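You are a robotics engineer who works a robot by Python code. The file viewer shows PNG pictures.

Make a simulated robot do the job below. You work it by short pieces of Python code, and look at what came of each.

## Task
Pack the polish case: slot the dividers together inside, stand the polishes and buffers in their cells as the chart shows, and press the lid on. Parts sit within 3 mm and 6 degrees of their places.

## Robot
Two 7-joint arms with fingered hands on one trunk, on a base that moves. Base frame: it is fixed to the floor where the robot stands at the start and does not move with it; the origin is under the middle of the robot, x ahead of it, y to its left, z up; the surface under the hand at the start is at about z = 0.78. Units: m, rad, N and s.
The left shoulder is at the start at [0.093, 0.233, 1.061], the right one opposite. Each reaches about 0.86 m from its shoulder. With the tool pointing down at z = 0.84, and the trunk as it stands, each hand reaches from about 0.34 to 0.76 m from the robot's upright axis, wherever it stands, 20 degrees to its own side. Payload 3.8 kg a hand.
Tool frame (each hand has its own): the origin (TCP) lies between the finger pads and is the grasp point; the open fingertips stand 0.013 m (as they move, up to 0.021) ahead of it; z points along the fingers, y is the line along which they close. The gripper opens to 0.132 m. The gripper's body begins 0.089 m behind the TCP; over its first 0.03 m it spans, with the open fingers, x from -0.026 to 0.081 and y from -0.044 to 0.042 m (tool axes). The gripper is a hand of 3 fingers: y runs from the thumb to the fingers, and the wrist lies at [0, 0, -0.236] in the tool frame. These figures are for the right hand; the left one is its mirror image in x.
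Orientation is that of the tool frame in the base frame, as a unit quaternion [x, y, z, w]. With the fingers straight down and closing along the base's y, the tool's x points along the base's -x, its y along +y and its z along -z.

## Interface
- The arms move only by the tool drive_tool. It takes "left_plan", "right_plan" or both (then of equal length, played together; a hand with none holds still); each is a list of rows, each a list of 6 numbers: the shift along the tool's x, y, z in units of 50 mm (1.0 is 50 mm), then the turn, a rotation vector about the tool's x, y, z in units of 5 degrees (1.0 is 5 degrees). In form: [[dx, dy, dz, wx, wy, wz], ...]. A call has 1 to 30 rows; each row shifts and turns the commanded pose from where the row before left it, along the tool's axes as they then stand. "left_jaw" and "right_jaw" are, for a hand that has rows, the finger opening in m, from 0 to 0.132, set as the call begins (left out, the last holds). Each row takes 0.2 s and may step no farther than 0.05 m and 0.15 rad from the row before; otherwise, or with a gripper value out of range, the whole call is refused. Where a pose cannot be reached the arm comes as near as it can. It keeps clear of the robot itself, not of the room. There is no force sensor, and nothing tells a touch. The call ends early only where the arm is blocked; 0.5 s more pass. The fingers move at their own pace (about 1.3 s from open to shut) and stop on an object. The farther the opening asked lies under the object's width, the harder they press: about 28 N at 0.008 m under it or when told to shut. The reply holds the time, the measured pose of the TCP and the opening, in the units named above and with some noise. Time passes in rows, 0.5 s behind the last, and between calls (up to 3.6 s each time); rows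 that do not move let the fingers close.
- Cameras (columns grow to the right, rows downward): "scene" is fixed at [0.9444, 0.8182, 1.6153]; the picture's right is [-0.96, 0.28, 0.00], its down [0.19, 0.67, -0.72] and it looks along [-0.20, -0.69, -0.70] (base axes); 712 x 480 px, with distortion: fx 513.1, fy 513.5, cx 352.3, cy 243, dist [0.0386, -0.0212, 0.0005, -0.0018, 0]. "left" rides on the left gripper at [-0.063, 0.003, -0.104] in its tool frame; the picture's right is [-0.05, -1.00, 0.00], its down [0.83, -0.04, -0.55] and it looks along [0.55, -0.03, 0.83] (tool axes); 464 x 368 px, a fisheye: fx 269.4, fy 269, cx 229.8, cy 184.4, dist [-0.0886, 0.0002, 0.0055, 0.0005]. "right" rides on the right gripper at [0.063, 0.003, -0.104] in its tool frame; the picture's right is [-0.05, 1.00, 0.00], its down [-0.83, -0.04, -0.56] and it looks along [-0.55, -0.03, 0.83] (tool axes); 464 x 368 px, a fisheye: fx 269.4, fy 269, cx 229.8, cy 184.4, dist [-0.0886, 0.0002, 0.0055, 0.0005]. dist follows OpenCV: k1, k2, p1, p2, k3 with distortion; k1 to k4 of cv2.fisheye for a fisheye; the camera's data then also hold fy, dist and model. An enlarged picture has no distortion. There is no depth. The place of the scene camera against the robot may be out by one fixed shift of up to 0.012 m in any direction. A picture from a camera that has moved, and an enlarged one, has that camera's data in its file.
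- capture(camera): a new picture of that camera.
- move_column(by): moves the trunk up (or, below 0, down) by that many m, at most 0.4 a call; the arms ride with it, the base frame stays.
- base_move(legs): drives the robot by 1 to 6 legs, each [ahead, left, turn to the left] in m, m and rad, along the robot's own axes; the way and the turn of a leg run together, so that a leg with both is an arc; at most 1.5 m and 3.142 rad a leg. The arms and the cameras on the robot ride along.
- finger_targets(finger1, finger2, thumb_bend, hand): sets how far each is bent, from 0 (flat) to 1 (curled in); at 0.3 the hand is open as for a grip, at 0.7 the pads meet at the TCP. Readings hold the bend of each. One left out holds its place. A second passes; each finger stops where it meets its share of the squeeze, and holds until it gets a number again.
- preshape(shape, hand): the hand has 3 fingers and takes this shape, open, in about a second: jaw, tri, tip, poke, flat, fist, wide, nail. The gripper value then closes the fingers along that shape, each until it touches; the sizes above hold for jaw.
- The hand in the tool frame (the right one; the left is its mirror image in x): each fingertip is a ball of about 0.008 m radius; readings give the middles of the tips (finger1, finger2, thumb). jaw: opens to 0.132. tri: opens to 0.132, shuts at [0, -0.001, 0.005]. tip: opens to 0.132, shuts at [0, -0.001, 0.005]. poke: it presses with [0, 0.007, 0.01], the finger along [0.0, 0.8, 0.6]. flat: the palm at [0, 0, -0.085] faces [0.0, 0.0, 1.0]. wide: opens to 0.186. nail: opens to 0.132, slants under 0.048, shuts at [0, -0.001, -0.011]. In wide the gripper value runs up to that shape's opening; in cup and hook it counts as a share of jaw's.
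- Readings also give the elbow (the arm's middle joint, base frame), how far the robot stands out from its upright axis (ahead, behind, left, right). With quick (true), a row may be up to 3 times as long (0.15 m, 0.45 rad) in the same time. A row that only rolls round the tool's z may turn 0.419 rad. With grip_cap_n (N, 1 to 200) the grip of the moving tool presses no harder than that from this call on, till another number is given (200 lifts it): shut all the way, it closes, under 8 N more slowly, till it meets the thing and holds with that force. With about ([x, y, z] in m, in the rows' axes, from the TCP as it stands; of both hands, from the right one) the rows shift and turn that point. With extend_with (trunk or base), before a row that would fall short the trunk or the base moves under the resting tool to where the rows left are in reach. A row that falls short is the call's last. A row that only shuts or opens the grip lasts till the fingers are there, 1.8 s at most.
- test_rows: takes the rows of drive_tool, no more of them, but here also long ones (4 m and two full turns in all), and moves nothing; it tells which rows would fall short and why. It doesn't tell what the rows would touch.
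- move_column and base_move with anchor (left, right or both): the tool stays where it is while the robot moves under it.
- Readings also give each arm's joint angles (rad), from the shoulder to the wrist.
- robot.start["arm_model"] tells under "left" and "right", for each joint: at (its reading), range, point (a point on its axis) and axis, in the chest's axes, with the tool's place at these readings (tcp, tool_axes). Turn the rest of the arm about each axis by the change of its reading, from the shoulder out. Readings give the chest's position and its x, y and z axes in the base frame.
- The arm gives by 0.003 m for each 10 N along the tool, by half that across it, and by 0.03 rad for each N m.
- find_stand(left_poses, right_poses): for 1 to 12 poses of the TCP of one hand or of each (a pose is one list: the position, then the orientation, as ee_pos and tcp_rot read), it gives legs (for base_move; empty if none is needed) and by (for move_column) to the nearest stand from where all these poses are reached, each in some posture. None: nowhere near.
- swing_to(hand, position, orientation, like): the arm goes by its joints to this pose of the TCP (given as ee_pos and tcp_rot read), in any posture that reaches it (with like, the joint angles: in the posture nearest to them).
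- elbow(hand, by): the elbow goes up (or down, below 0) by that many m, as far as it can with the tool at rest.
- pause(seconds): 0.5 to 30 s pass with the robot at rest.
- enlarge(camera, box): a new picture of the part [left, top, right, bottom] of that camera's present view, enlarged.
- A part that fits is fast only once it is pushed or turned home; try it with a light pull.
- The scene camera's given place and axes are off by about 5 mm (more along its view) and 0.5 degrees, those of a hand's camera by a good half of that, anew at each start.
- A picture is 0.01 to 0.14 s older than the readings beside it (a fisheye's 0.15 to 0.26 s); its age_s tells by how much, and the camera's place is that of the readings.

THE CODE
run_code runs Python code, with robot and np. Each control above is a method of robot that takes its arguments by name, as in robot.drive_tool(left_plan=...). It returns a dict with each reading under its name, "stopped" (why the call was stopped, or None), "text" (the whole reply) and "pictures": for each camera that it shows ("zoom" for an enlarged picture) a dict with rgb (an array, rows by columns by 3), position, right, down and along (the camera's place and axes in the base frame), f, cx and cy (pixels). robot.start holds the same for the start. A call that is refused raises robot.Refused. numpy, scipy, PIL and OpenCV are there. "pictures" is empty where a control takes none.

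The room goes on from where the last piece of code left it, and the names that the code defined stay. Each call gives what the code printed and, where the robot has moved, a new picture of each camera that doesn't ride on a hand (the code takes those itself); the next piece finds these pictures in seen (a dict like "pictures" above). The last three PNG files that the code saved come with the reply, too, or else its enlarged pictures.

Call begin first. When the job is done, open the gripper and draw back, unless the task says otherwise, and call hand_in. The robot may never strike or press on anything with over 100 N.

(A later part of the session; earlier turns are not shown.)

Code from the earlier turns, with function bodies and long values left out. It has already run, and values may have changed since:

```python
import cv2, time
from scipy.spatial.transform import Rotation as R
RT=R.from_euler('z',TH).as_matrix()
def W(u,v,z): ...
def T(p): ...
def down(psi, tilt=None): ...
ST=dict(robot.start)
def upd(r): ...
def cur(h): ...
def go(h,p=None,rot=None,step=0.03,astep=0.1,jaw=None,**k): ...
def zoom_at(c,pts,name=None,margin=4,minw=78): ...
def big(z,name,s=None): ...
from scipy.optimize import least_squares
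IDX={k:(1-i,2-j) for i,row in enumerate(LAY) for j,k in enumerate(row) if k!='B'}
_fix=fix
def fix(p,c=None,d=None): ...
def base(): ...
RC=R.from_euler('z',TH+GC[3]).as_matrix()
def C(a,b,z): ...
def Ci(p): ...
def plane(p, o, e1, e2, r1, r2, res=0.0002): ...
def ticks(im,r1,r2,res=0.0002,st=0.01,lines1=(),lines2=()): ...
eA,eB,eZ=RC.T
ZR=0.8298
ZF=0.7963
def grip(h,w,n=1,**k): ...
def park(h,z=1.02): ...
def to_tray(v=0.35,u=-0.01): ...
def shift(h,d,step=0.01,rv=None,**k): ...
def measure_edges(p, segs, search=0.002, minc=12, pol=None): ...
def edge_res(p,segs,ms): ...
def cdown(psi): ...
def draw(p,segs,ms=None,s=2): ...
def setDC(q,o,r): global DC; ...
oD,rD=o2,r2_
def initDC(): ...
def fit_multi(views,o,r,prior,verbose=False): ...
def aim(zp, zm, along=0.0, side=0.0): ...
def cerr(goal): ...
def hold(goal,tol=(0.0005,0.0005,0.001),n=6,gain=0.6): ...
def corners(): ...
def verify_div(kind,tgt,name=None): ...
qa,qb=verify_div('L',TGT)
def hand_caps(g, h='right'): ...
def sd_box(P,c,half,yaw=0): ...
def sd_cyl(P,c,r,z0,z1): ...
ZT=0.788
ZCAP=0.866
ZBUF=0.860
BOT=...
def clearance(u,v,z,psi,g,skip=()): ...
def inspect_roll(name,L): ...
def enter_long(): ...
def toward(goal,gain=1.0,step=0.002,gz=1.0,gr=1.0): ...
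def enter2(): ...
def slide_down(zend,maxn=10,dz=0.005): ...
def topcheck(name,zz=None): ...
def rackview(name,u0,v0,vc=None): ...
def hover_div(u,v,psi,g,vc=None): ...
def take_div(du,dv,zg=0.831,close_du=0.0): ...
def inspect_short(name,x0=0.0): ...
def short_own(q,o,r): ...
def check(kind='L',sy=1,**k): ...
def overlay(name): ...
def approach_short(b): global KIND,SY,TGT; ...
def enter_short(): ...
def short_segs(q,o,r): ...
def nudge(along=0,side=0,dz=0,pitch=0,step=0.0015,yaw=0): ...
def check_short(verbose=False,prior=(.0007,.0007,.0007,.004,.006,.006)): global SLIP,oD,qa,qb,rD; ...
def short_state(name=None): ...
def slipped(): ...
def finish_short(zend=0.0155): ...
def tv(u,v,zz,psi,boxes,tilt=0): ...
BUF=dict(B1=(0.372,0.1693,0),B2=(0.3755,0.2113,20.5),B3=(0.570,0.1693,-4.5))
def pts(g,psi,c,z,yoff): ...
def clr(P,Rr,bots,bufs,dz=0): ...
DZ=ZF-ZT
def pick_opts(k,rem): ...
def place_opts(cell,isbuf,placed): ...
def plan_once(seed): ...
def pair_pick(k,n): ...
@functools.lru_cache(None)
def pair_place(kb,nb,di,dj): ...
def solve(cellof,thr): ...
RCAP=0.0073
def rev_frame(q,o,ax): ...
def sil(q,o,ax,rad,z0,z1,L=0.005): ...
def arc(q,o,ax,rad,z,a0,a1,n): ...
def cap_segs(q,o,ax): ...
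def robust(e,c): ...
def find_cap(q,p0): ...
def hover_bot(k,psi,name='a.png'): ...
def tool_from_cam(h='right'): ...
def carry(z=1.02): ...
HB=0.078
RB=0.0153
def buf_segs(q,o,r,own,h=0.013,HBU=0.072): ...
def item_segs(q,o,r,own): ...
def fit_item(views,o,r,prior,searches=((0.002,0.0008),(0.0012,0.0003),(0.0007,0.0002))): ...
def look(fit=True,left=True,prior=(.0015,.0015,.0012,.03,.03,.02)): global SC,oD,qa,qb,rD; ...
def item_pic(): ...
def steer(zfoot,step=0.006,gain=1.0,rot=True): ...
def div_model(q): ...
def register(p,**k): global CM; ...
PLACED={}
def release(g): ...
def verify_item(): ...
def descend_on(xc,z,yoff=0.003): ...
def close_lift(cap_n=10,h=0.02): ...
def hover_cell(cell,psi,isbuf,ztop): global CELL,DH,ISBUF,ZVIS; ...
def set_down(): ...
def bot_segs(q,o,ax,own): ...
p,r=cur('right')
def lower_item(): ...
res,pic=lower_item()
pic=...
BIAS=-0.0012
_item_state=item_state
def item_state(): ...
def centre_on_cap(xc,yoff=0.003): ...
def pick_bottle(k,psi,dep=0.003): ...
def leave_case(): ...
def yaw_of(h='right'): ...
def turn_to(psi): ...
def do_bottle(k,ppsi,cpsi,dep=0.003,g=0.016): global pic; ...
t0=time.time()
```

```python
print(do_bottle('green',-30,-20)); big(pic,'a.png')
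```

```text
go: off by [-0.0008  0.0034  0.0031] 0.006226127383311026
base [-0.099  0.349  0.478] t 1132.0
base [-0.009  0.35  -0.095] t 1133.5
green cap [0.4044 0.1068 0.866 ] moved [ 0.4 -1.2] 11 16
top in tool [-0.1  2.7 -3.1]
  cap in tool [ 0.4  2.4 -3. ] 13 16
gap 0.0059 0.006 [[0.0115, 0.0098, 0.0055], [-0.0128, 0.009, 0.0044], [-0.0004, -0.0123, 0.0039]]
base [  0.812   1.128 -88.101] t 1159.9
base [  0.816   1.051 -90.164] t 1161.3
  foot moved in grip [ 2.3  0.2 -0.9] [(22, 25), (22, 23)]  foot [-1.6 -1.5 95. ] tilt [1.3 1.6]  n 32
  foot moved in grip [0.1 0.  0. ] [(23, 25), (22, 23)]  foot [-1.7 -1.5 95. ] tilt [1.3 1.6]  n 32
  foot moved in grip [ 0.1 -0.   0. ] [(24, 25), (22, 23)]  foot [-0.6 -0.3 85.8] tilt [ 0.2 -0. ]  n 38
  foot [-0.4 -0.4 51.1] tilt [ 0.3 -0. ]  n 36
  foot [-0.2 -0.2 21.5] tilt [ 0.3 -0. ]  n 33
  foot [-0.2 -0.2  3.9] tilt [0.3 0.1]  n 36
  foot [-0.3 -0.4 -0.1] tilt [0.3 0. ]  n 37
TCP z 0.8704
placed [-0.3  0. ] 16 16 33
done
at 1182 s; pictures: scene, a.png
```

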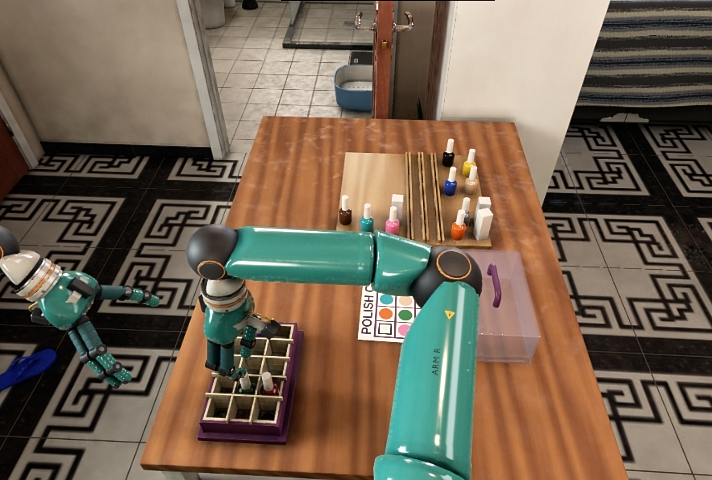

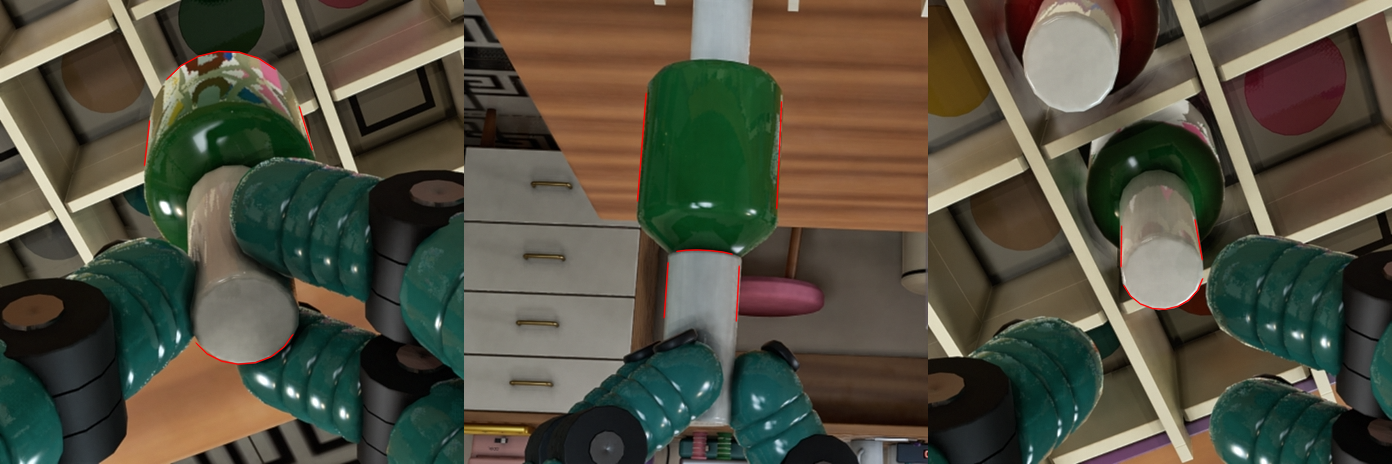

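```python
res=do_bottle('beige',-10,-100); print(res); big(pic,'a.png')
if res=='done':
    print(do_bottle('orange',-130,-10)); big(pic,'b.png')
```

```text
base [-0.085  0.341  0.535] t 1203.7
base [-0.013  0.348  0.191] t 1205.1
beige cap [0.3819 0.0458 0.866 ] moved [-1.6  0.3] 15 16
top in tool [-1.4  2.9 -1.8]
  cap in tool [-0.4  1.7 -1.8] 15 16
  cap in tool [ 0.   2.9 -3.1] 15 16
gap 0.0047 0.0047 [[0.0121, 0.0091, 0.0053], [-0.0121, 0.0112, 0.0048], [-0.0005, -0.0123, 0.0038]]
base [  0.813   1.128 -88.388] t 1233.0
base [  0.814   1.052 -90.508] t 1234.6
  foot moved in grip [ 0.7 -0.8 -0.1] [(19, 25), (20, 23)]  foot [-2.   0.7 93.8] tilt [ 2.1 -0.5]  n 32
  foot moved in grip [-0.4 -0.2  0.1] [(22, 25), (20, 23)]  foot [-2.3  0.4 93.8] tilt [ 2.4 -0.3]  n 32
  foot moved in grip [-0.1 -0.1  0.1] [(18, 25), (20, 23)]  foot [ 0.1 -0.1 86.7] tilt [0.2 0.1]  n 34
  foot [ 0.4 -0.7 50.9] tilt [0.3 0. ]  n 31
  foot [-1.1 -0.2 21.6] tilt [0.2 0.1]  n 31
  foot [ 0.7 -0.3  3.2] tilt [0.2 0.1]  n 33
  foot [ 0.7 -0.6  0.5] tilt [0.2 0.1]  n 33
TCP z 0.8717
placed [1.3 0.7] 14 16 36
done
base [-0.101  0.367 -1.699] t 1272.9
base [-0.011  0.345  0.134] t 1274.4
orange cap [0.428  0.2142 0.866 ] moved [-1.  -0.3] 15 16
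top in tool [ 0.   3.4 -1.9]
  cap in tool [-0.1  3.6 -2. ] 12 16
gap 0.0057 0.0047 [[0.0116, 0.0109, 0.0055], [-0.0114, 0.0085, 0.0055], [0.0005, -0.011, 0.0042]]
base [  0.832   1.097 -91.94 ] t 1306.7
base [  0.818   1.05  -89.82 ] t 1308.1
  foot moved in grip [ 1.6  0.6 -0.4] [(24, 25), (23, 23)]  foot [ 0.4  0.3 91.8] tilt [-0.6  1.6]  n 42
  foot moved in grip [ 0.  -0.  -0.1] [(23, 25), (23, 23)]  foot [ 0.4  0.3 91.9] tilt [-0.6  1.5]  n 42
  foot moved in grip [-0.   0.   0.2] [(21, 25), (22, 23)]  foot [-0.2  0.3 85.6] tilt [0. 0.]  n 43
  foot [ 0.4 -0.6 50.5] tilt [0.1 0.1]  n 42
  foot [-0.4 -0.2 22.8] tilt [0.1 0.1]  n 42
  foot [-0.3  0.3  3.9] tilt [0.1 0.1]  n 40
  foot [-0.4 -0.6 -0.3] tilt [0.1 0.1]  n 40
TCP z 0.8708
placed [-0.8 -0. ] 15 16 42
done
at 1329 s; pictures: scene, a.png, b.png
```

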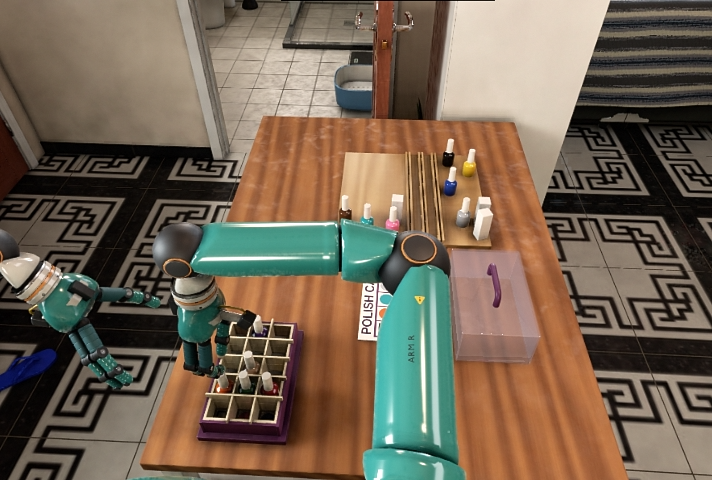

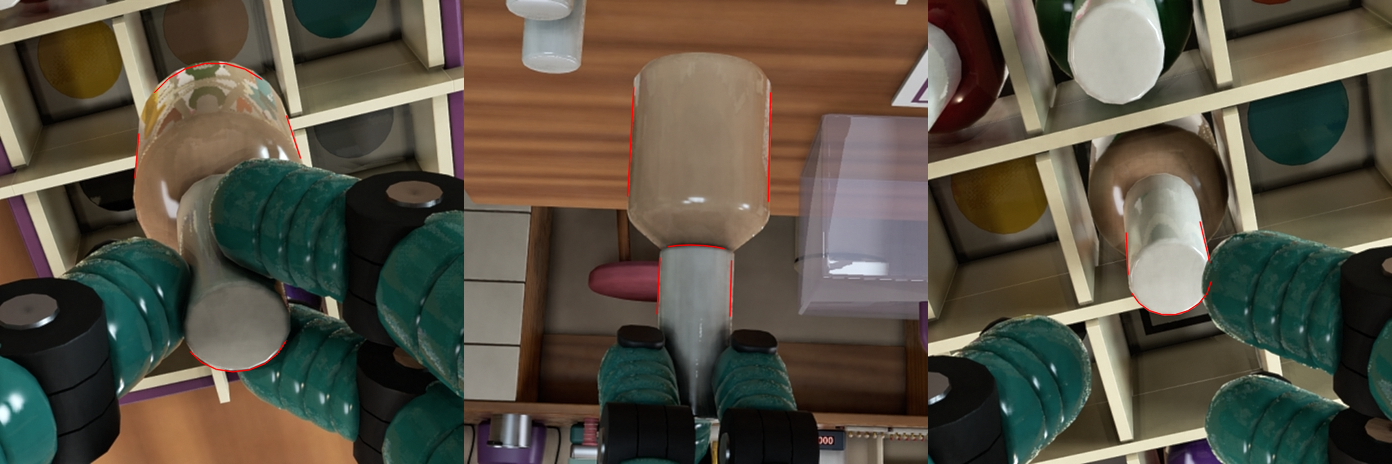

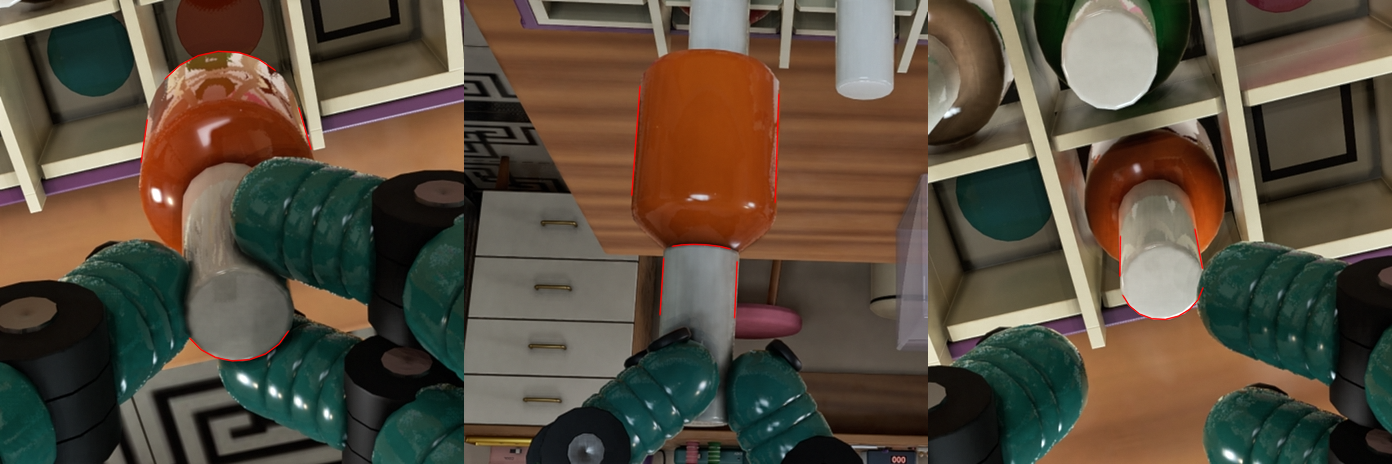

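```python
def fit_buf(o,r):
    global ISBUF
    ISBUF=True; upd(robot.pause(seconds=0.5))
    q=fix(zoom_at('right',[o+[a,b,z_] for a in(-.024,.024) for b in(-.024,.024) for z_ in(0,-0.05)]))
    o2,r2,sc=fit_item([(q,True)],o,r,(.003,.003,.0003,.0005,.0005,.05),searches=((0.003,0.001),(0.0015,0.0004),(0.0007,0.0002)))
    p,rt=cur('right'); c=rt.inv().apply(o2-p); dy=np.degrees((rt.inv()*r2).as_rotvec()[2]); print('  buffer',T(o2),'in tool',np.round(c*1000,1),'yaw',round(dy,1),sc)
    return o2,r2,sc,draw(q,item_segs(q,o2,r2,True),None,1)
def around_buf(k,q90):
    u,v,y=BUF[k]; rot=down(y+q90); turn_to(y+q90)
    go('right',W(u,v,0.95),rot,jaw=0.037); go('right',W(u,v,0.888),rot,step=0.015)
    o,r,sc,pic=fit_buf(W(u,v,ZBUF),rot)
    if sc[0][0]<0.5*sc[0][1]: return None,pic
    rt=R.from_euler('z',np.arctan2(-r.as_matrix()[0,1],r.as_matrix()[1,1]))*R.from_quat([0,1,0,0])
    go('right',o*[1,1,0]+[0,0,ZBUF+0.016]+rt.apply([0,0.0005,0]),rt,step=0.006)
    p,_=cur('right'); d=o+rt.apply([0,0.0005,0])-p; d[:2]*=0.6; d[2]=ZBUF-0.004-p[2]; shift('right',d,step=0.005)
    for i in range(3):
        o,r,sc,pic2=fit_buf(o,r); p,rt=cur('right'); c=rt.inv().apply(o-p)
        if (abs(c[0])<0.0008 and abs(c[1]+0.0005)<0.0012) or i==2: break
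        shift('right',rt.apply([c[0],c[1]+0.0005,0])*0.7,step=0.002)
    return c,np.hstack([pic,pic2])
leave_case(); cB,pic=around_buf('B2',-90); big(pic,'a.png')
```

```text
base [-0.103  0.331 -1.757] t 1351.2
base [-0.01   0.348  0.019] t 1352.7
  buffer [0.3754 0.2103 0.8601] in tool [-2.8  0.5 28.2] yaw 0.3 [(12, 12)]
  buffer [0.3746 0.2082 0.8601] in tool [-1.6 -3.5 -4.8] yaw -0.3 [(12, 12)]
  buffer [0.3757 0.21   0.8602] in tool [ 0.5  0.5 -4.2] yaw -0.3 [(12, 12)]
at 1360 s; pictures: scene, a.png
```

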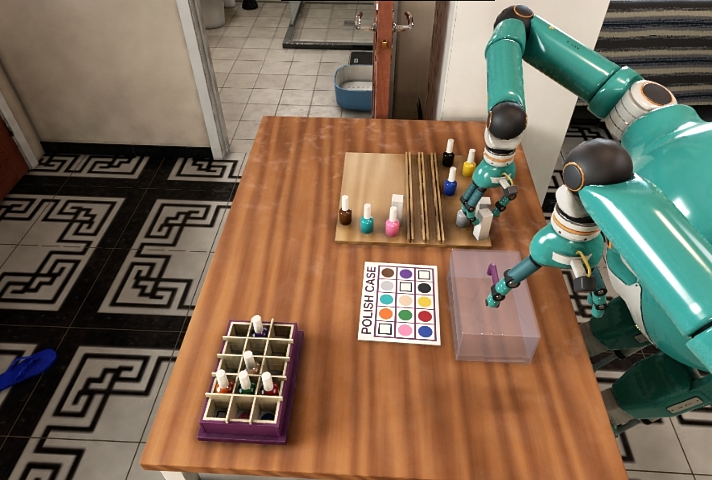

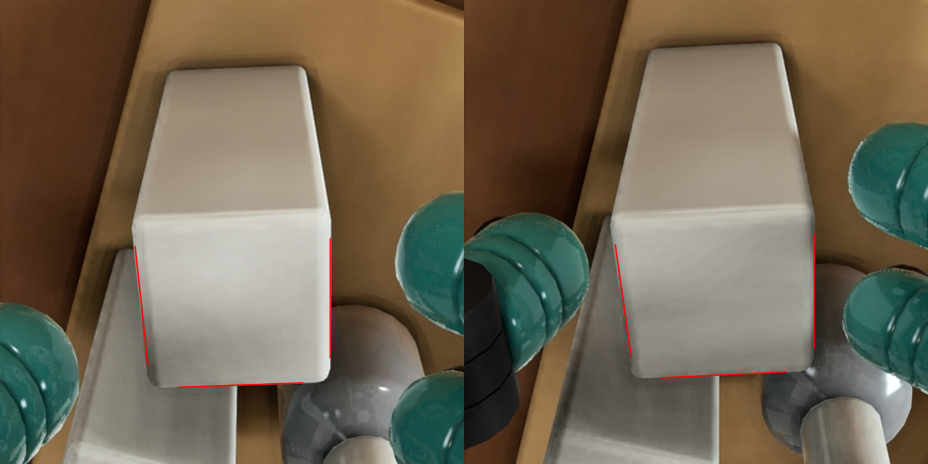

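```python
g=close_lift(10); upd(robot.pause(seconds=0.5))
big(robot.enlarge(camera='right',box=[150,70,310,230])['pictures']['zoom'],'a.png',1.2)
```

```text
gap 0.0236 0.0229 [[0.0117, 0.0181, 0.0047], [-0.0119, 0.0183, 0.0055], [-0.0001, -0.0203, 0.004]]
at 1364 s; pictures: scene, a.png
```

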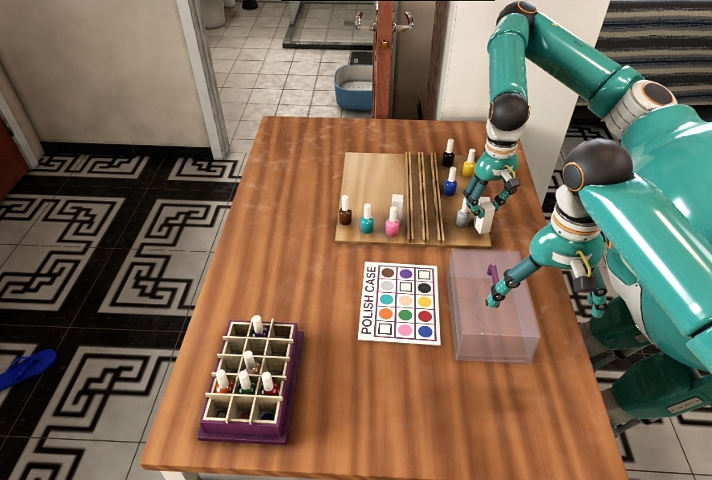

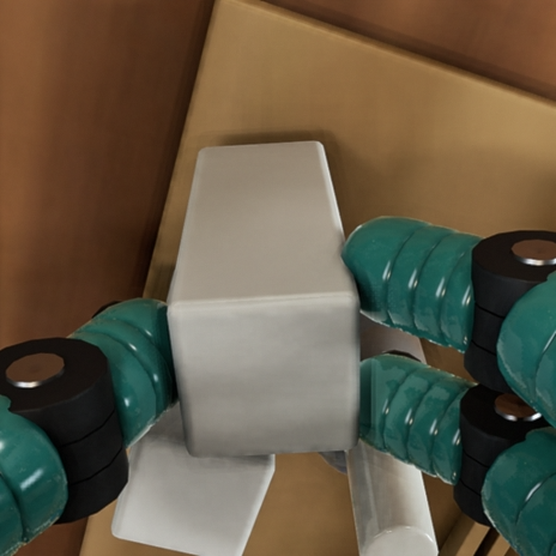

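```python
def carry_buf():
    p,r=cur('right'); go('right',p*[1,1,0]+[0,0,1.02],r,step=0.015); turn_to(-20); return carry()
del BUF['B2']; carry_buf(); turn_to(0); hover_cell((-1,-2),0,True,cB[2]); big(item_pic(),'a.png',1.2)
```

```text
base [  0.829   1.094 -90.68 ] t 1382.7
base [  0.821   1.053 -90.221] t 1384.2
  foot moved in grip [ 0.7  1.4 -3.4] [(30, 32), (23, 24)]  foot [  1.6   0.3 103.4] tilt [-0.8  0.4] yaw -0.3 n 14
  foot moved in grip [ 0.   0.  -0.2] [(29, 32), (22, 24)]  foot [  1.6   0.3 103.6] tilt [-0.8  0.5] yaw -0.3 n 14
at 1394 s; pictures: scene, a.png
```

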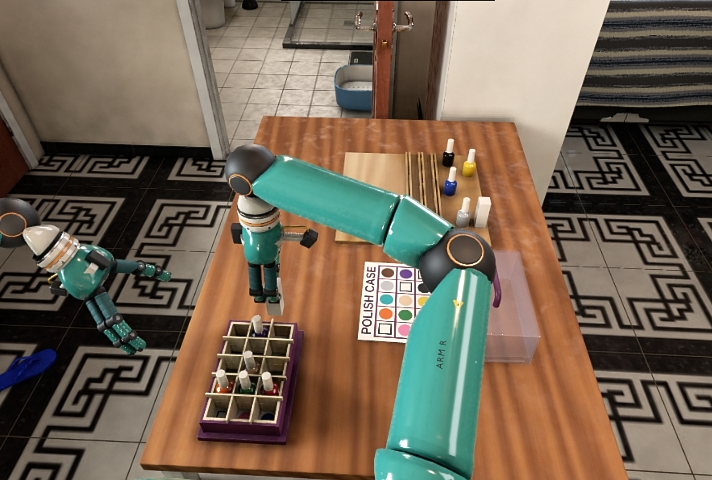

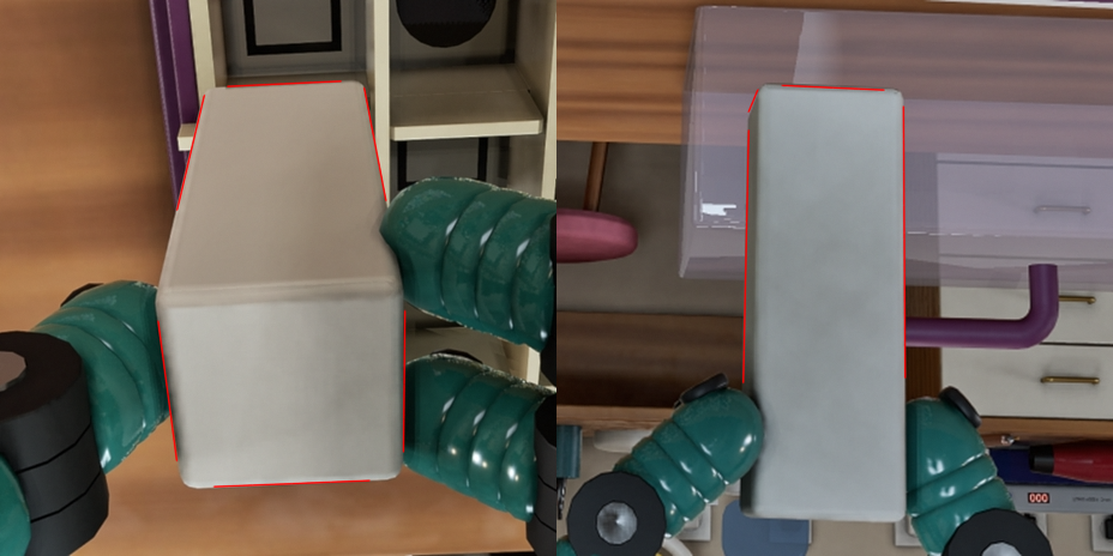

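```python
p,r=cur('right'); print(p[2],oD[2],qa['d']*1000,qb['d']*1000,qb['n'])
qy=LASTV[1][0]; r1=(-.03,.03); r2=(0.885,0.985)
big(ticks(plane(qy,oD*[1,1,0]+eA*0.013,eB,eZ,r1,r2),r1,r2,lines2=(oD[2],oD[2]-0.072,p[2])),'a.png',1.3)
```

```text
0.9642 0.9718929091632882 [ 0.2526  0.1254  0.2272 -0.149   0.1855  0.6707] [-0.5347 -0.086  -0.232  -0.0921  1.2382  1.7745] 36
at 1394 s; pictures: a.png
```

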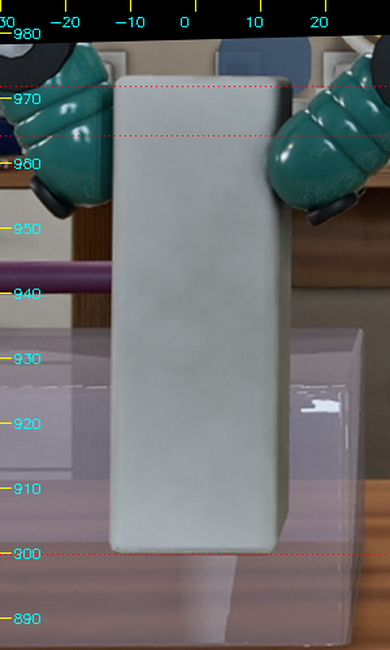

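```python
HBUF=0.074; ZBUF=ZT+HBUF
_buf_segs=buf_segs
def buf_segs(q,o,r,own): return _buf_segs(q,o,r,own,0.0129,HBUF)
def HH(): return HBUF if ISBUF else HB
def item_state():
    b=Ci(oD+rD.apply([0,0,HH()]))-[CELL[0]*0.038,CELL[1]*0.038,ZF]; ax=RC.T@rD.apply([0,0,-1]); m=RC.T@rD.as_matrix()
    yaw=(np.degrees(np.arctan2(-m[0,1],m[1,1]))+45)%90-45; y=RC.T@cur('right')[1].apply([0,1,0])
    return b-np.array([y[0],y[1],0])*(0 if ISBUF else BIAS),ax[:2],yaw
def verify_item():
    upd(robot.pause(seconds=0.5)); p,r=cur('right'); c=Ci(p); top=C(CELL[0]*0.038,CELL[1]*0.038,ZF+HH())
    qa=register(fix(zoom_at('right',[top]+[C(x,np.clip(c[1]+y,-.1,.1),ZR) for x in(-.063,.063) for y in(-.09,.09)])),dots=False)
    qz=_fix(fix(zoom_at('right',[top+[x,y,z_] for x in(-.025,.025) for y in(-.025,.025) for z_ in(0,-0.04)])),'x',qa['d'])
    if ISBUF:
        r0=cdown(0); o,r2,sc=fit_item([(qz,True)],top,r0,(.003,.003,.0002,.0005,.0005,.05),searches=((0.003,0.001),(0.0015,0.0004),(0.0007,0.0002))); m=RC.T@r2.as_matrix()
        print('placed buffer',np.round(Ci(o)[:2]*1000-np.array(CELL)*38,1),'yaw',round(np.degrees(np.arctan2(-m[0,1],m[1,1])),1),sc,qa['n']); S=item_segs(qz,o,r2,True)
    else:
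        x,n,N,S=find_cap(qz,top); print('placed',np.round(Ci(x)[:2]*1000-np.array(CELL)*38,1),n,N,qa['n'])
    return draw(qz,S,None,1)
setDC(qa,oD+[0,0,0.002],rD); look(prior=(.001,.001,.001,.02,.02,.02))
res,pic=lower_item(); print(res)
if res=='low':
    set_down(); grip('right',0.034); shift('right',[0,0,0.025],step=0.005); shift('right',[0,0,0.025],step=0.012); pic=np.hstack([pic,verify_item()]); PLACED['B2']=(-1,-2)
big(pic,'a.png')
```

```text
foot moved in grip [ 0.  -0.   0.3] [(29, 32), (23, 24)]  foot [  1.6   0.3 103.3] tilt [-1.8  0.5] yaw -0.9 n 14
  foot moved in grip [-0.1 -0.   0.9] [(30, 32), (20, 24)]  foot [ 0.3  0.  85.5] tilt [0.6 0.2] yaw -0.2 n 13
  foot [-1.1 -1.  51.5] tilt [ 0.  -0.4] yaw -0.2 n 15
  foot [-0.1 -0.5 21.1] tilt [ 0.  -0.4] yaw -0.2 n 17
  foot [-0.1  0.4  3.6] tilt [ 0.1 -0.4] yaw -0.2 n 21
low
  foot [-0.3  0.4 -0. ] tilt [ 0.1 -0.4] yaw -0.2 n 20
TCP z 0.8611
placed buffer [-1.3  0. ] yaw 0.8 [(16, 16)] 20
at 1406 s; pictures: scene, a.png
```

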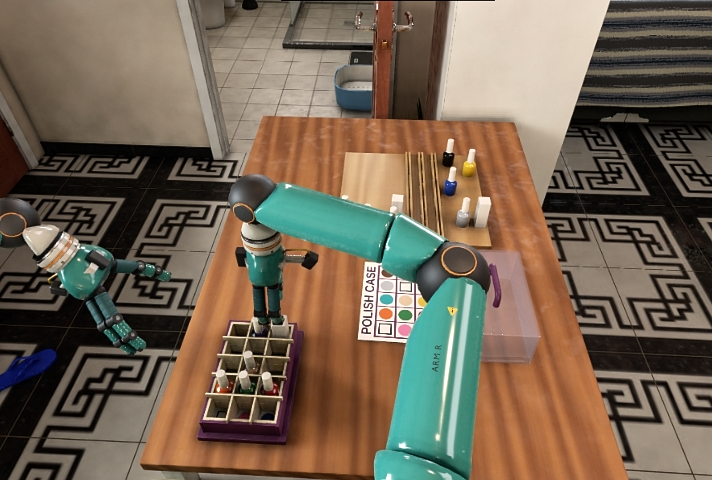

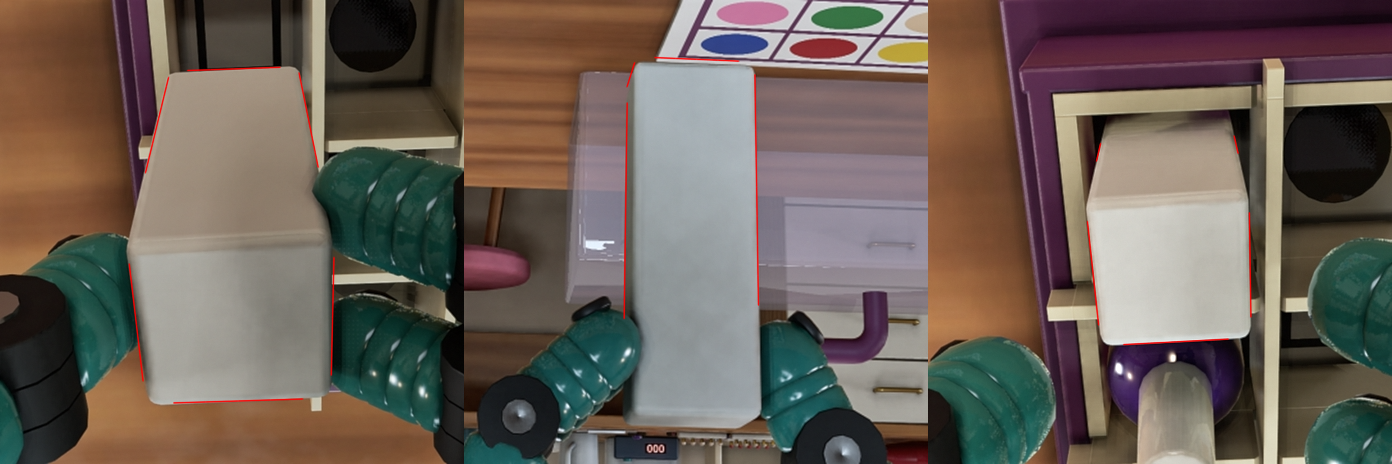

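```python
def do_buffer(k,q90,cell,cpsi):
    global pic
    leave_case(); cB,pic=around_buf(k,q90)
    if cB is None or abs(cB[0])>0.0018: return 'not centred on the tray'
    g=close_lift(10)
    if not 0.021<g<0.027: return 'bad grip'
    del BUF[k]
    if carry_buf().get('stopped'): return 'walk stopped'
    turn_to(cpsi); hover_cell(cell,cpsi,True,cB[2]-0.002); res,pic=lower_item()
    if res!='low': return res
    set_down(); grip('right',0.034); shift('right',[0,0,0.025],step=0.005); shift('right',[0,0,0.025],step=0.012); pic=np.hstack([pic,verify_item()]); PLACED[k]=cell
    return 'done'
print(do_buffer('B1',0,(0,-1),-90)); big(pic,'a.png')
```

```text
base [-0.108  0.343 -0.611] t 1429.2
base [-0.007  0.35  -0.095] t 1430.7
  buffer [0.3711 0.1685 0.862 ] in tool [ 2.   0.3 24.5] yaw -0.1 [(12, 12)]
  buffer [0.3728 0.169  0.8618] in tool [-2.   1.4 -3. ] yaw -0.3 [(12, 12)]
  buffer [0.3732 0.1691 0.8616] in tool [-2.4 -0.9 -3. ] yaw -0.1 [(11, 12)]
  buffer [0.3726 0.1691 0.8613] in tool [ 0.7 -0.6 -1.2] yaw -0.1 [(10, 12)]
gap 0.0239 0.0235 [[0.0121, 0.0189, 0.0047], [-0.0116, 0.0184, 0.0039], [0.0002, -0.0197, 0.0041]]
base [  0.812   1.124 -89.534] t 1459.7
base [  0.815   1.05  -89.763] t 1461.3
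go: off by [-0.0038 -0.0008  0.0015] 0.0059883377066410216
go: off by [ 0.0037 -0.0019  0.0015] 0.006685065848005247
  foot moved in grip [ 1.7 -0.2 -1.3] [(23, 32), (18, 24)]  foot [  1.7  -0.5 101.4] tilt [ 1.2 -0.5] yaw 0.7 n 24
  foot moved in grip [ 0.   0.1 -0.3] [(31, 32), (18, 24)]  foot [  1.8  -0.5 101.7] tilt [ 1.1 -0.4] yaw 0.7 n 24
  foot moved in grip [ 0.1  0.  -0.8] [(32, 32), (14, 24)]  foot [ 0.   0.9 87.1] tilt [0.1 0.6] yaw -0.6 n 26
  foot moved in grip [ 0.  -0.1 -0. ] [(32, 32), (14, 24)]  foot [ 0.1  0.9 87.2] tilt [0.1 0.7] yaw -0.7 n 26
  foot [-1.  -0.3 50.7] tilt [0.2 0.1] yaw -0.2 n 24
  foot [-0.4 -0.1 22.5] tilt [0.2 0.2] yaw -0.2 n 24
  foot [ 0.6 -0.2  3.3] tilt [0.1 0.1] yaw -0.1 n 23
  foot [ 0.4 -0.4 -0.2] tilt [0.1 0.2] yaw -0.2 n 22
TCP z 0.8642
placed buffer [ 0.5 -0.1] yaw -0.4 [(16, 16)] 28
done
at 1482 s; pictures: scene, a.png
```

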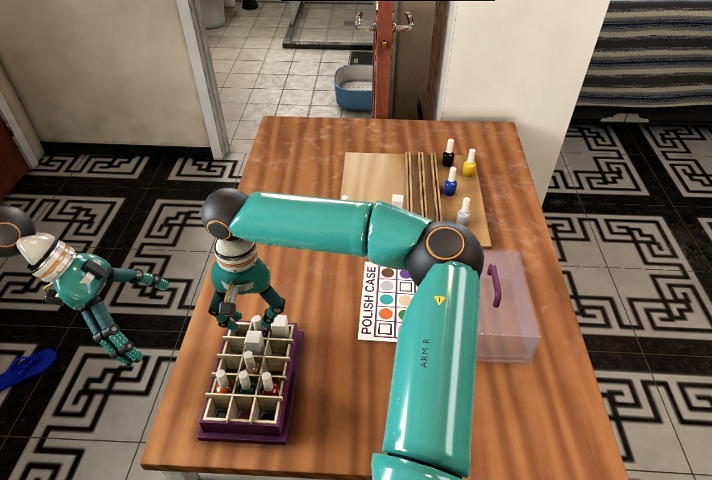

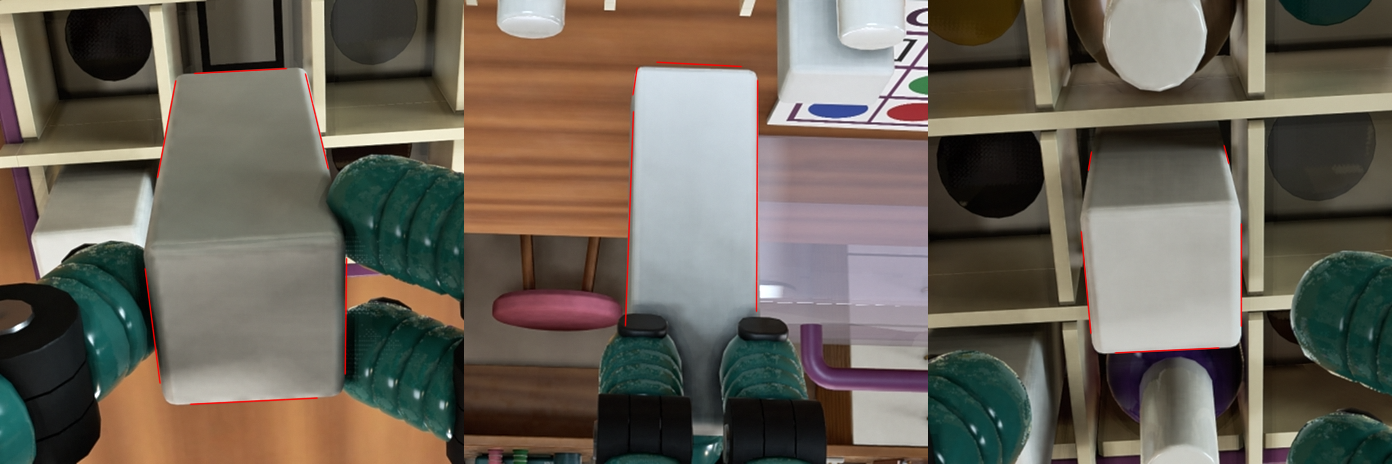

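```python
_hand_caps=hand_caps
def hand_caps(g,h='right'):
    P,Rr=_hand_caps(g); g=g*1000
    N=np.array([(0,-(g/2+8.7+5),4.3+5.5),(12,g/2+10.5,11),(-12,g/2+10.5,11)])/1000
    return np.r_[P,N],np.r_[Rr,[0.0045]*3]
def room(cell,placed,dep,g):
    bots=[(i*0.038,j*0.038) for k,(i,j) in placed.items() if not k.startswith('B')]; bufs=[(i*0.038,j*0.038,0) for k,(i,j) in placed.items() if k.startswith('B')]
    c=(cell[0]*0.038,cell[1]*0.038); a=[(round(clr(*pts(g,ps,c,ZCAP+DZ-dep,0.0035),bots,bufs,DZ)*1000,1),ps) for ps in range(-255,66,5)]
    return [(float(x),y) for x,y in sorted(a,reverse=True)[:4]]
pl=dict(PLACED)
for k in ['black','yellow','blue','B3','pink','brown','grey','teal']:
    if k=='B3': pl[k]=(1,2); continue
    print(k,room(IDX[k],pl,0.003,0.016),'| shallow',room(IDX[k],pl,0.0005,0.014)); pl[k]=IDX[k]
```

```text
black [(0.6, 45), (-1.3, 50), (-1.3, 40), (-2.9, 55)] | shallow [(1.6, 45), (0.1, 50), (0.1, 40), (-0.6, -90)]
yellow [(4.2, 60), (4.2, -240), (3.5, -235), (3.0, 55)] | shallow [(5.0, 60), (5.0, -240), (3.8, 55), (3.8, -235)]
blue [(18.9, -70), (18.8, -65), (17.4, -75), (17.0, -60)] | shallow [(18.7, -65), (18.1, -70), (17.0, -60), (16.7, -75)]
pink [(4.2, 30), (3.5, 35), (1.9, 25), (1.7, 40)] | shallow [(5.0, 30), (3.8, 35), (3.1, 25), (2.5, -180)]
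brown [(15.2, -35), (14.4, -175), (14.0, -30), (13.2, -40)] | shallow [(15.0, -35), (14.0, -175), (13.9, -30), (13.3, -40)]
grey [(4.6, -35), (4.2, -30), (2.6, -40), (1.9, -25)] | shallow [(5.1, -35), (5.0, -30), (3.3, -40), (3.1, -25)]
teal [(4.2, -60), (4.2, -120), (3.5, -125), (3.0, -55)] | shallow [(5.0, -60), (5.0, -120), (3.8, -55), (3.8, -125)]
at 1482 s; pictures: none, as the robot has not moved
```

```python
print(room(IDX['black'],PLACED,0.001,0.007),room(IDX['black'],PLACED,0.001,0.0125))
print(do_bottle('black',-40,45,dep=0.001,g=0.0125)); big(pic,'a.png')
```

```text
[(3.1, 45), (2.0, 50), (2.0, 40), (1.1, -90)] [(1.8, 45), (0.4, 50), (0.4, 40), (-0.5, -90)]
base [-0.09   0.358  0.478] t 1500.9
base [-0.004  0.35   0.363] t 1502.3
black cap [ 0.4295 -0.0748  0.866 ] moved [ 0.  -3.3] 13 16
top in tool [ 0.6  1.6 -2.8]
  cap in tool [ 2.3  2.5 -2.8] 13 16
  cap in tool [ 0.2  1.8 -2.7] 12 16
gap 0.0055 0.0057 [[0.0122, 0.0081, 0.0052], [-0.0117, 0.0097, 0.0046], [0.0, -0.0118, 0.0038]]
base [  0.81   1.09 -91.31] t 1532.6
base [  0.818   1.048 -90.107] t 1534.0
  foot moved in grip [ 0.7 -0.3  0.4] [(21, 25), (20, 23)]  foot [ 2.2 -0.5 93.6] tilt [-2.8  1.1]  n 24
  foot moved in grip [-0.1 -0.1  0. ] [(20, 25), (20, 23)]  foot [ 2.3 -0.5 93.6] tilt [-2.9  1. ]  n 24
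  foot moved in grip [ 0.1 -0.2  0.1] [(20, 25), (20, 23)]  foot [ 0.1  0.  85.7] tilt [-0.1 -0.1]  n 24
  foot [-0.1  0.4 50.9] tilt [-0.1 -0.1]  n 25
  foot [-0.9 -0.7 21.8] tilt [-0. -0.]  n 27
  foot [0.5 0.  3.5] tilt [-0.1  0. ]  n 26
  foot [ 0.4  0.1 -0. ] tilt [-0. -0.]  n 27
TCP z 0.8709
placed [-0.4  0.4] 12 16 30
done
at 1557 s; pictures: scene, a.png
```

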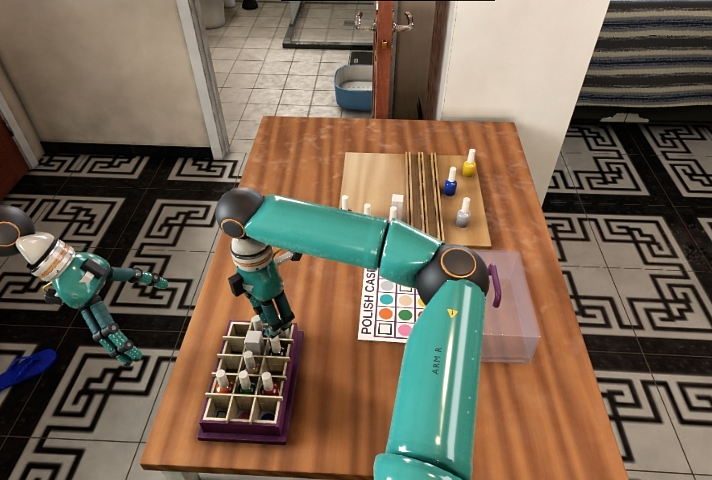

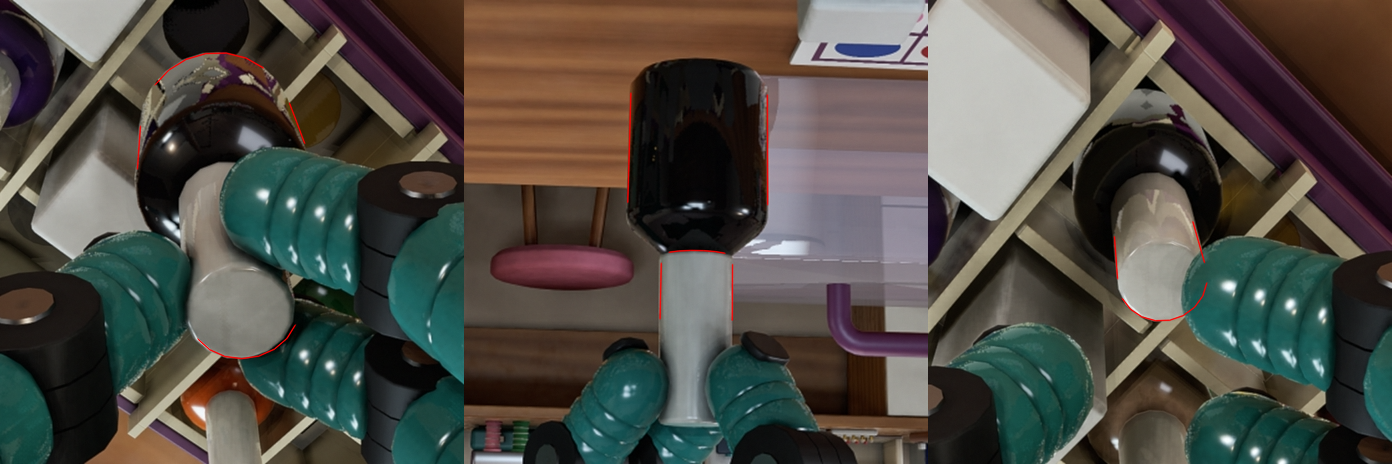

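```python
res=do_bottle('yellow',-40,-240,dep=0.0015,g=0.014); print(res); big(pic,'a.png')
if res=='done':
    print(do_bottle('blue',-40,-68)); big(pic,'b.png')
```

```text
go: off by [-0.0039  0.0017  0.0003] 0.0063780781046947985
base [-0.084  0.366  0.134] t 1580.7
base [-0.007  0.348  0.019] t 1582.3
yellow cap [ 0.3776 -0.0292  0.866 ] moved [-1.4 -0.2] 15 16
top in tool [-0.5  3.8 -2.8]
  cap in tool [ 0.5  3.5 -2.6] 14 16
gap 0.0036 0.0044 [[0.0119, 0.0071, 0.004], [-0.0117, 0.012, 0.0051], [0.0002, -0.0111, 0.0043]]
base [  0.813   1.099 -90.221] t 1610.0
base [  0.82    1.049 -89.534] t 1611.3
  foot moved in grip [-1.   0.1 -0.1] [(12, 25), (20, 23)]  foot [ 3.4  1.  93.6] tilt [-3.4 -0.6]  n 37
  foot moved in grip [-1.6  3.3 -0. ] [(24, 25), (20, 23)]  foot [-0.2  0.8 93.4] tilt [-0.7 -0.3]  n 37
  foot moved in grip [ 0.1 -0.  -0. ] [(25, 25), (19, 23)]  foot [ 0.1 -0.2 86.8] tilt [0.1 0.3]  n 34
  foot [ 0.1  0.7 50.6] tilt [0.2 0.4]  n 34
  foot [ 0.5  0.3 22.3] tilt [0.1 0.4]  n 30
  foot [-0.3  0.1  4. ] tilt [0.1 0.4]  n 30
  foot [ 0.9 -0.  -0.5] tilt [0.1 0.3]  n 31
TCP z 0.8702
placed [ 0.4 -2. ] 9 16 34
done
base [-0.105  0.355 -1.298] t 1656.0
base [-0.01   0.349  0.421] t 1657.5
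blue cap [0.4332 0.0533 0.866 ] moved [-0.8  0.3] 15 16
top in tool [ 0.7  1.9 -2.9]
  cap in tool [-0.6  0.7 -2.9] 12 16
  cap in tool [ 1.4  3.4 -3.8] 15 16
  cap in tool [-1.1  3.1 -2.9] 14 16
gap 0.0039 0.0039 [[0.0124, 0.0078, 0.0055], [-0.0114, 0.0114, 0.006], [0.0004, -0.0114, 0.0039]]
base [  0.816   1.116 -90.164] t 1687.1
base [  0.816   1.054 -90.336] t 1688.7
  foot moved in grip [-2.2  1.2 -1.7] [(25, 25), (23, 23)]  foot [-1.8 -0.1 95.9] tilt [ 1.4 -0.1]  n 15
  foot moved in grip [ 0.  -0.1 -0. ] [(25, 25), (23, 23)]  foot [-1.9 -0.1 96. ] tilt [1.6 0.1]  n 15
  foot moved in grip [-0.1  0.  -0.1] [(24, 25), (23, 23)]  foot [ 0.2 -0.  85.4] tilt [ 0.2 -0. ]  n 16
  foot [-0.8  1.2 50.8] tilt [0.2 0. ]  n 20
  foot [ 0.2  0.3 49.6] tilt [0.2 0.1]  n 19
  foot [ 0.4 -0.7 23.3] tilt [ 0.2 -0. ]  n 21
  foot [ 0.4 -0.8  2.5] tilt [0.2 0. ]  n 22
  foot [ 0.2  0.1 -0.2] tilt [0.2 0. ]  n 21
TCP z 0.8706
placed [1.1 2.2] 14 16 21
done
at 1709 s; pictures: scene, a.png, b.png
```

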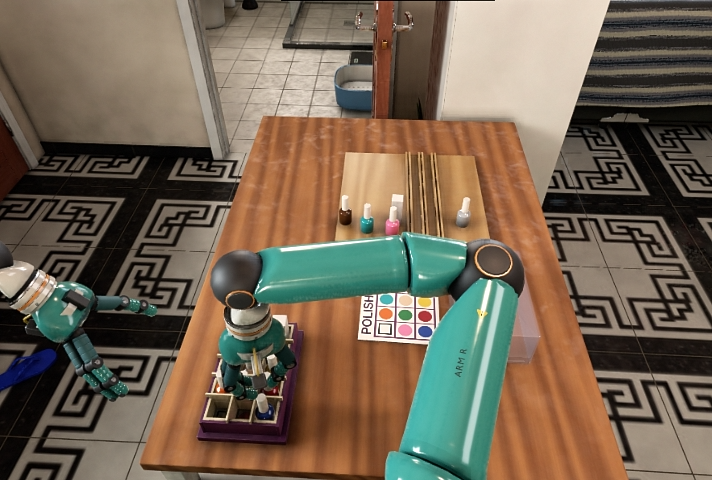

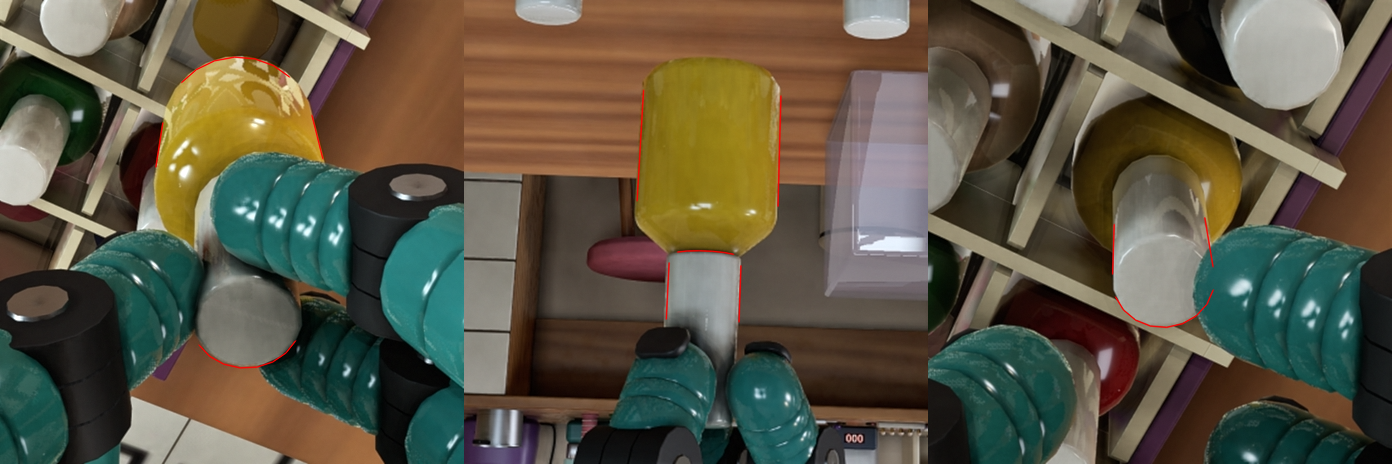

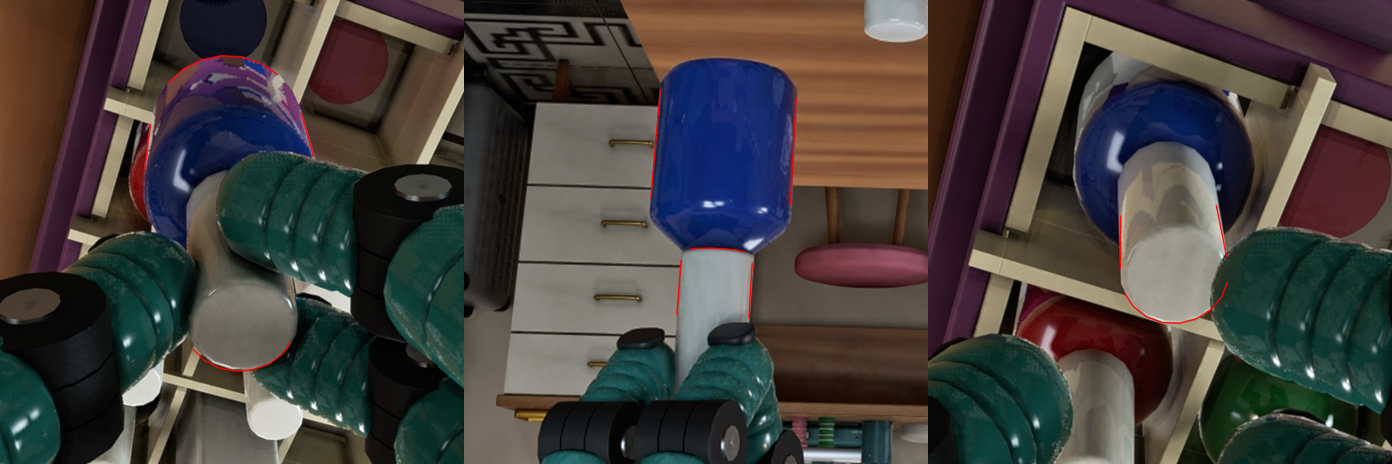

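```python
def survey(name=None,views=((-90,0,0.01),(0,0.0,0),(-180,0,0),(-255,0,-0.01))):
    global ISBUF
    go('right',cur('right')[0]*[1,1,0]+[0,0,0.97],cur('right')[1]); go('left',W(1.05,0.64,1.0),down(0)*R.from_euler('y',15,degrees=True))
    Q=[]
    for psi,da,db in views:
        turn_to(psi); rot=cdown(psi)
        go('right',C(da,db,0.975)+rot.apply([0.02,0,0]),rot,jaw=0.132,astep=0.12); upd(robot.pause(seconds=0.5))
        q=register(fix(zoom_at('right',[C(x,y,zz) for x in(-.06,.06) for y in(-.1,.1) for zz in(ZR,0.875)])),dots=False); Q.append(q)
    out={}
    for k,cell in PLACED.items():
        if k.startswith('B'):
            ISBUF=True; top=C(cell[0]*0.038,cell[1]*0.038,ZF+HBUF); r0=cdown(0)
            o,r2,sc=fit_item([(q,True) for q in Q],top,r0,(.003,.003,.002,.0005,.0005,.05),searches=((0.003,0.001),(0.0015,0.0004),(0.0007,0.0002))); m=RC.T@r2.as_matrix()
            d=(Ci(o)-[cell[0]*0.038,cell[1]*0.038,ZF])*1000; print(k,np.round(d,1),'r %.1f'%np.linalg.norm(d[:2]),'yaw %.1f'%np.degrees(np.arctan2(-m[0,1],m[1,1])),sc)
        else:
            ax=np.array([0,0,-1.]); x=C(cell[0]*0.038,cell[1]*0.038,ZF+HB)
            for search,c in((0.003,0.001),(0.0015,0.0004),(0.0008,0.0002)):
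                SP=[cap_segs(q,x,ax) for q in Q]; MS=[measure_edges(q,S,search,6,pol) for q,(S,pol) in zip(Q,SP)]
                s_=least_squares(lambda d:np.r_[np.concatenate([robust(edge_res(q,S+d,ms),c) for q,(S,_),ms in zip(Q,SP,MS)]),d/[0.01,0.01,0.002]],[0,0,0],x_scale=0.001); x=x+s_.x
            d=(Ci(x)-[cell[0]*0.038,cell[1]*0.038,ZF])*1000; print(k,np.round(d,1),'r %.1f'%np.linalg.norm(d[:2]),int((np.abs(s_.fun)<1.2).sum()),len(s_.fun))
        out[k]=d
    if name:
        r1=(-.115,.115); r2=(-.075,.075)
        big(ticks(plane(Q[1],C(0,0,ZF+HB),eB,eA,r1,r2,0.00025),r1,r2,0.00025,lines1=np.arange(-2,3)*0.038,lines2=(-.038,0,.038)),name)
    return out,Q
OFF,Q=survey('a.png')
```

```text
purple [ 1.8 -0.6 75.8] r 1.9 40 59
red [ 0.9  0.1 75.6] r 0.9 43 67
green [ 1.  -0.4 75.7] r 1.1 36 67
beige [ 1.3 -0.6 75.8] r 1.4 40 67
orange [ 0.5 -0.3 75.6] r 0.6 41 66
B2 [-0.7  0.1 72.9] r 0.8 yaw 1.4 [(10, 10), (10, 10), (10, 10), (9, 10)]
B1 [ 0.5 -0.6 72.9] r 0.8 yaw -0.3 [(13, 14), (10, 10), (10, 10), (8, 10)]
black [ 0.4  1.5 75.7] r 1.6 43 67
yellow [-0.1 -1.  75.8] r 1.0 48 65
blue [ 1.6  1.2 75.5] r 2.0 41 67
at 1726 s; pictures: scene, a.png
```

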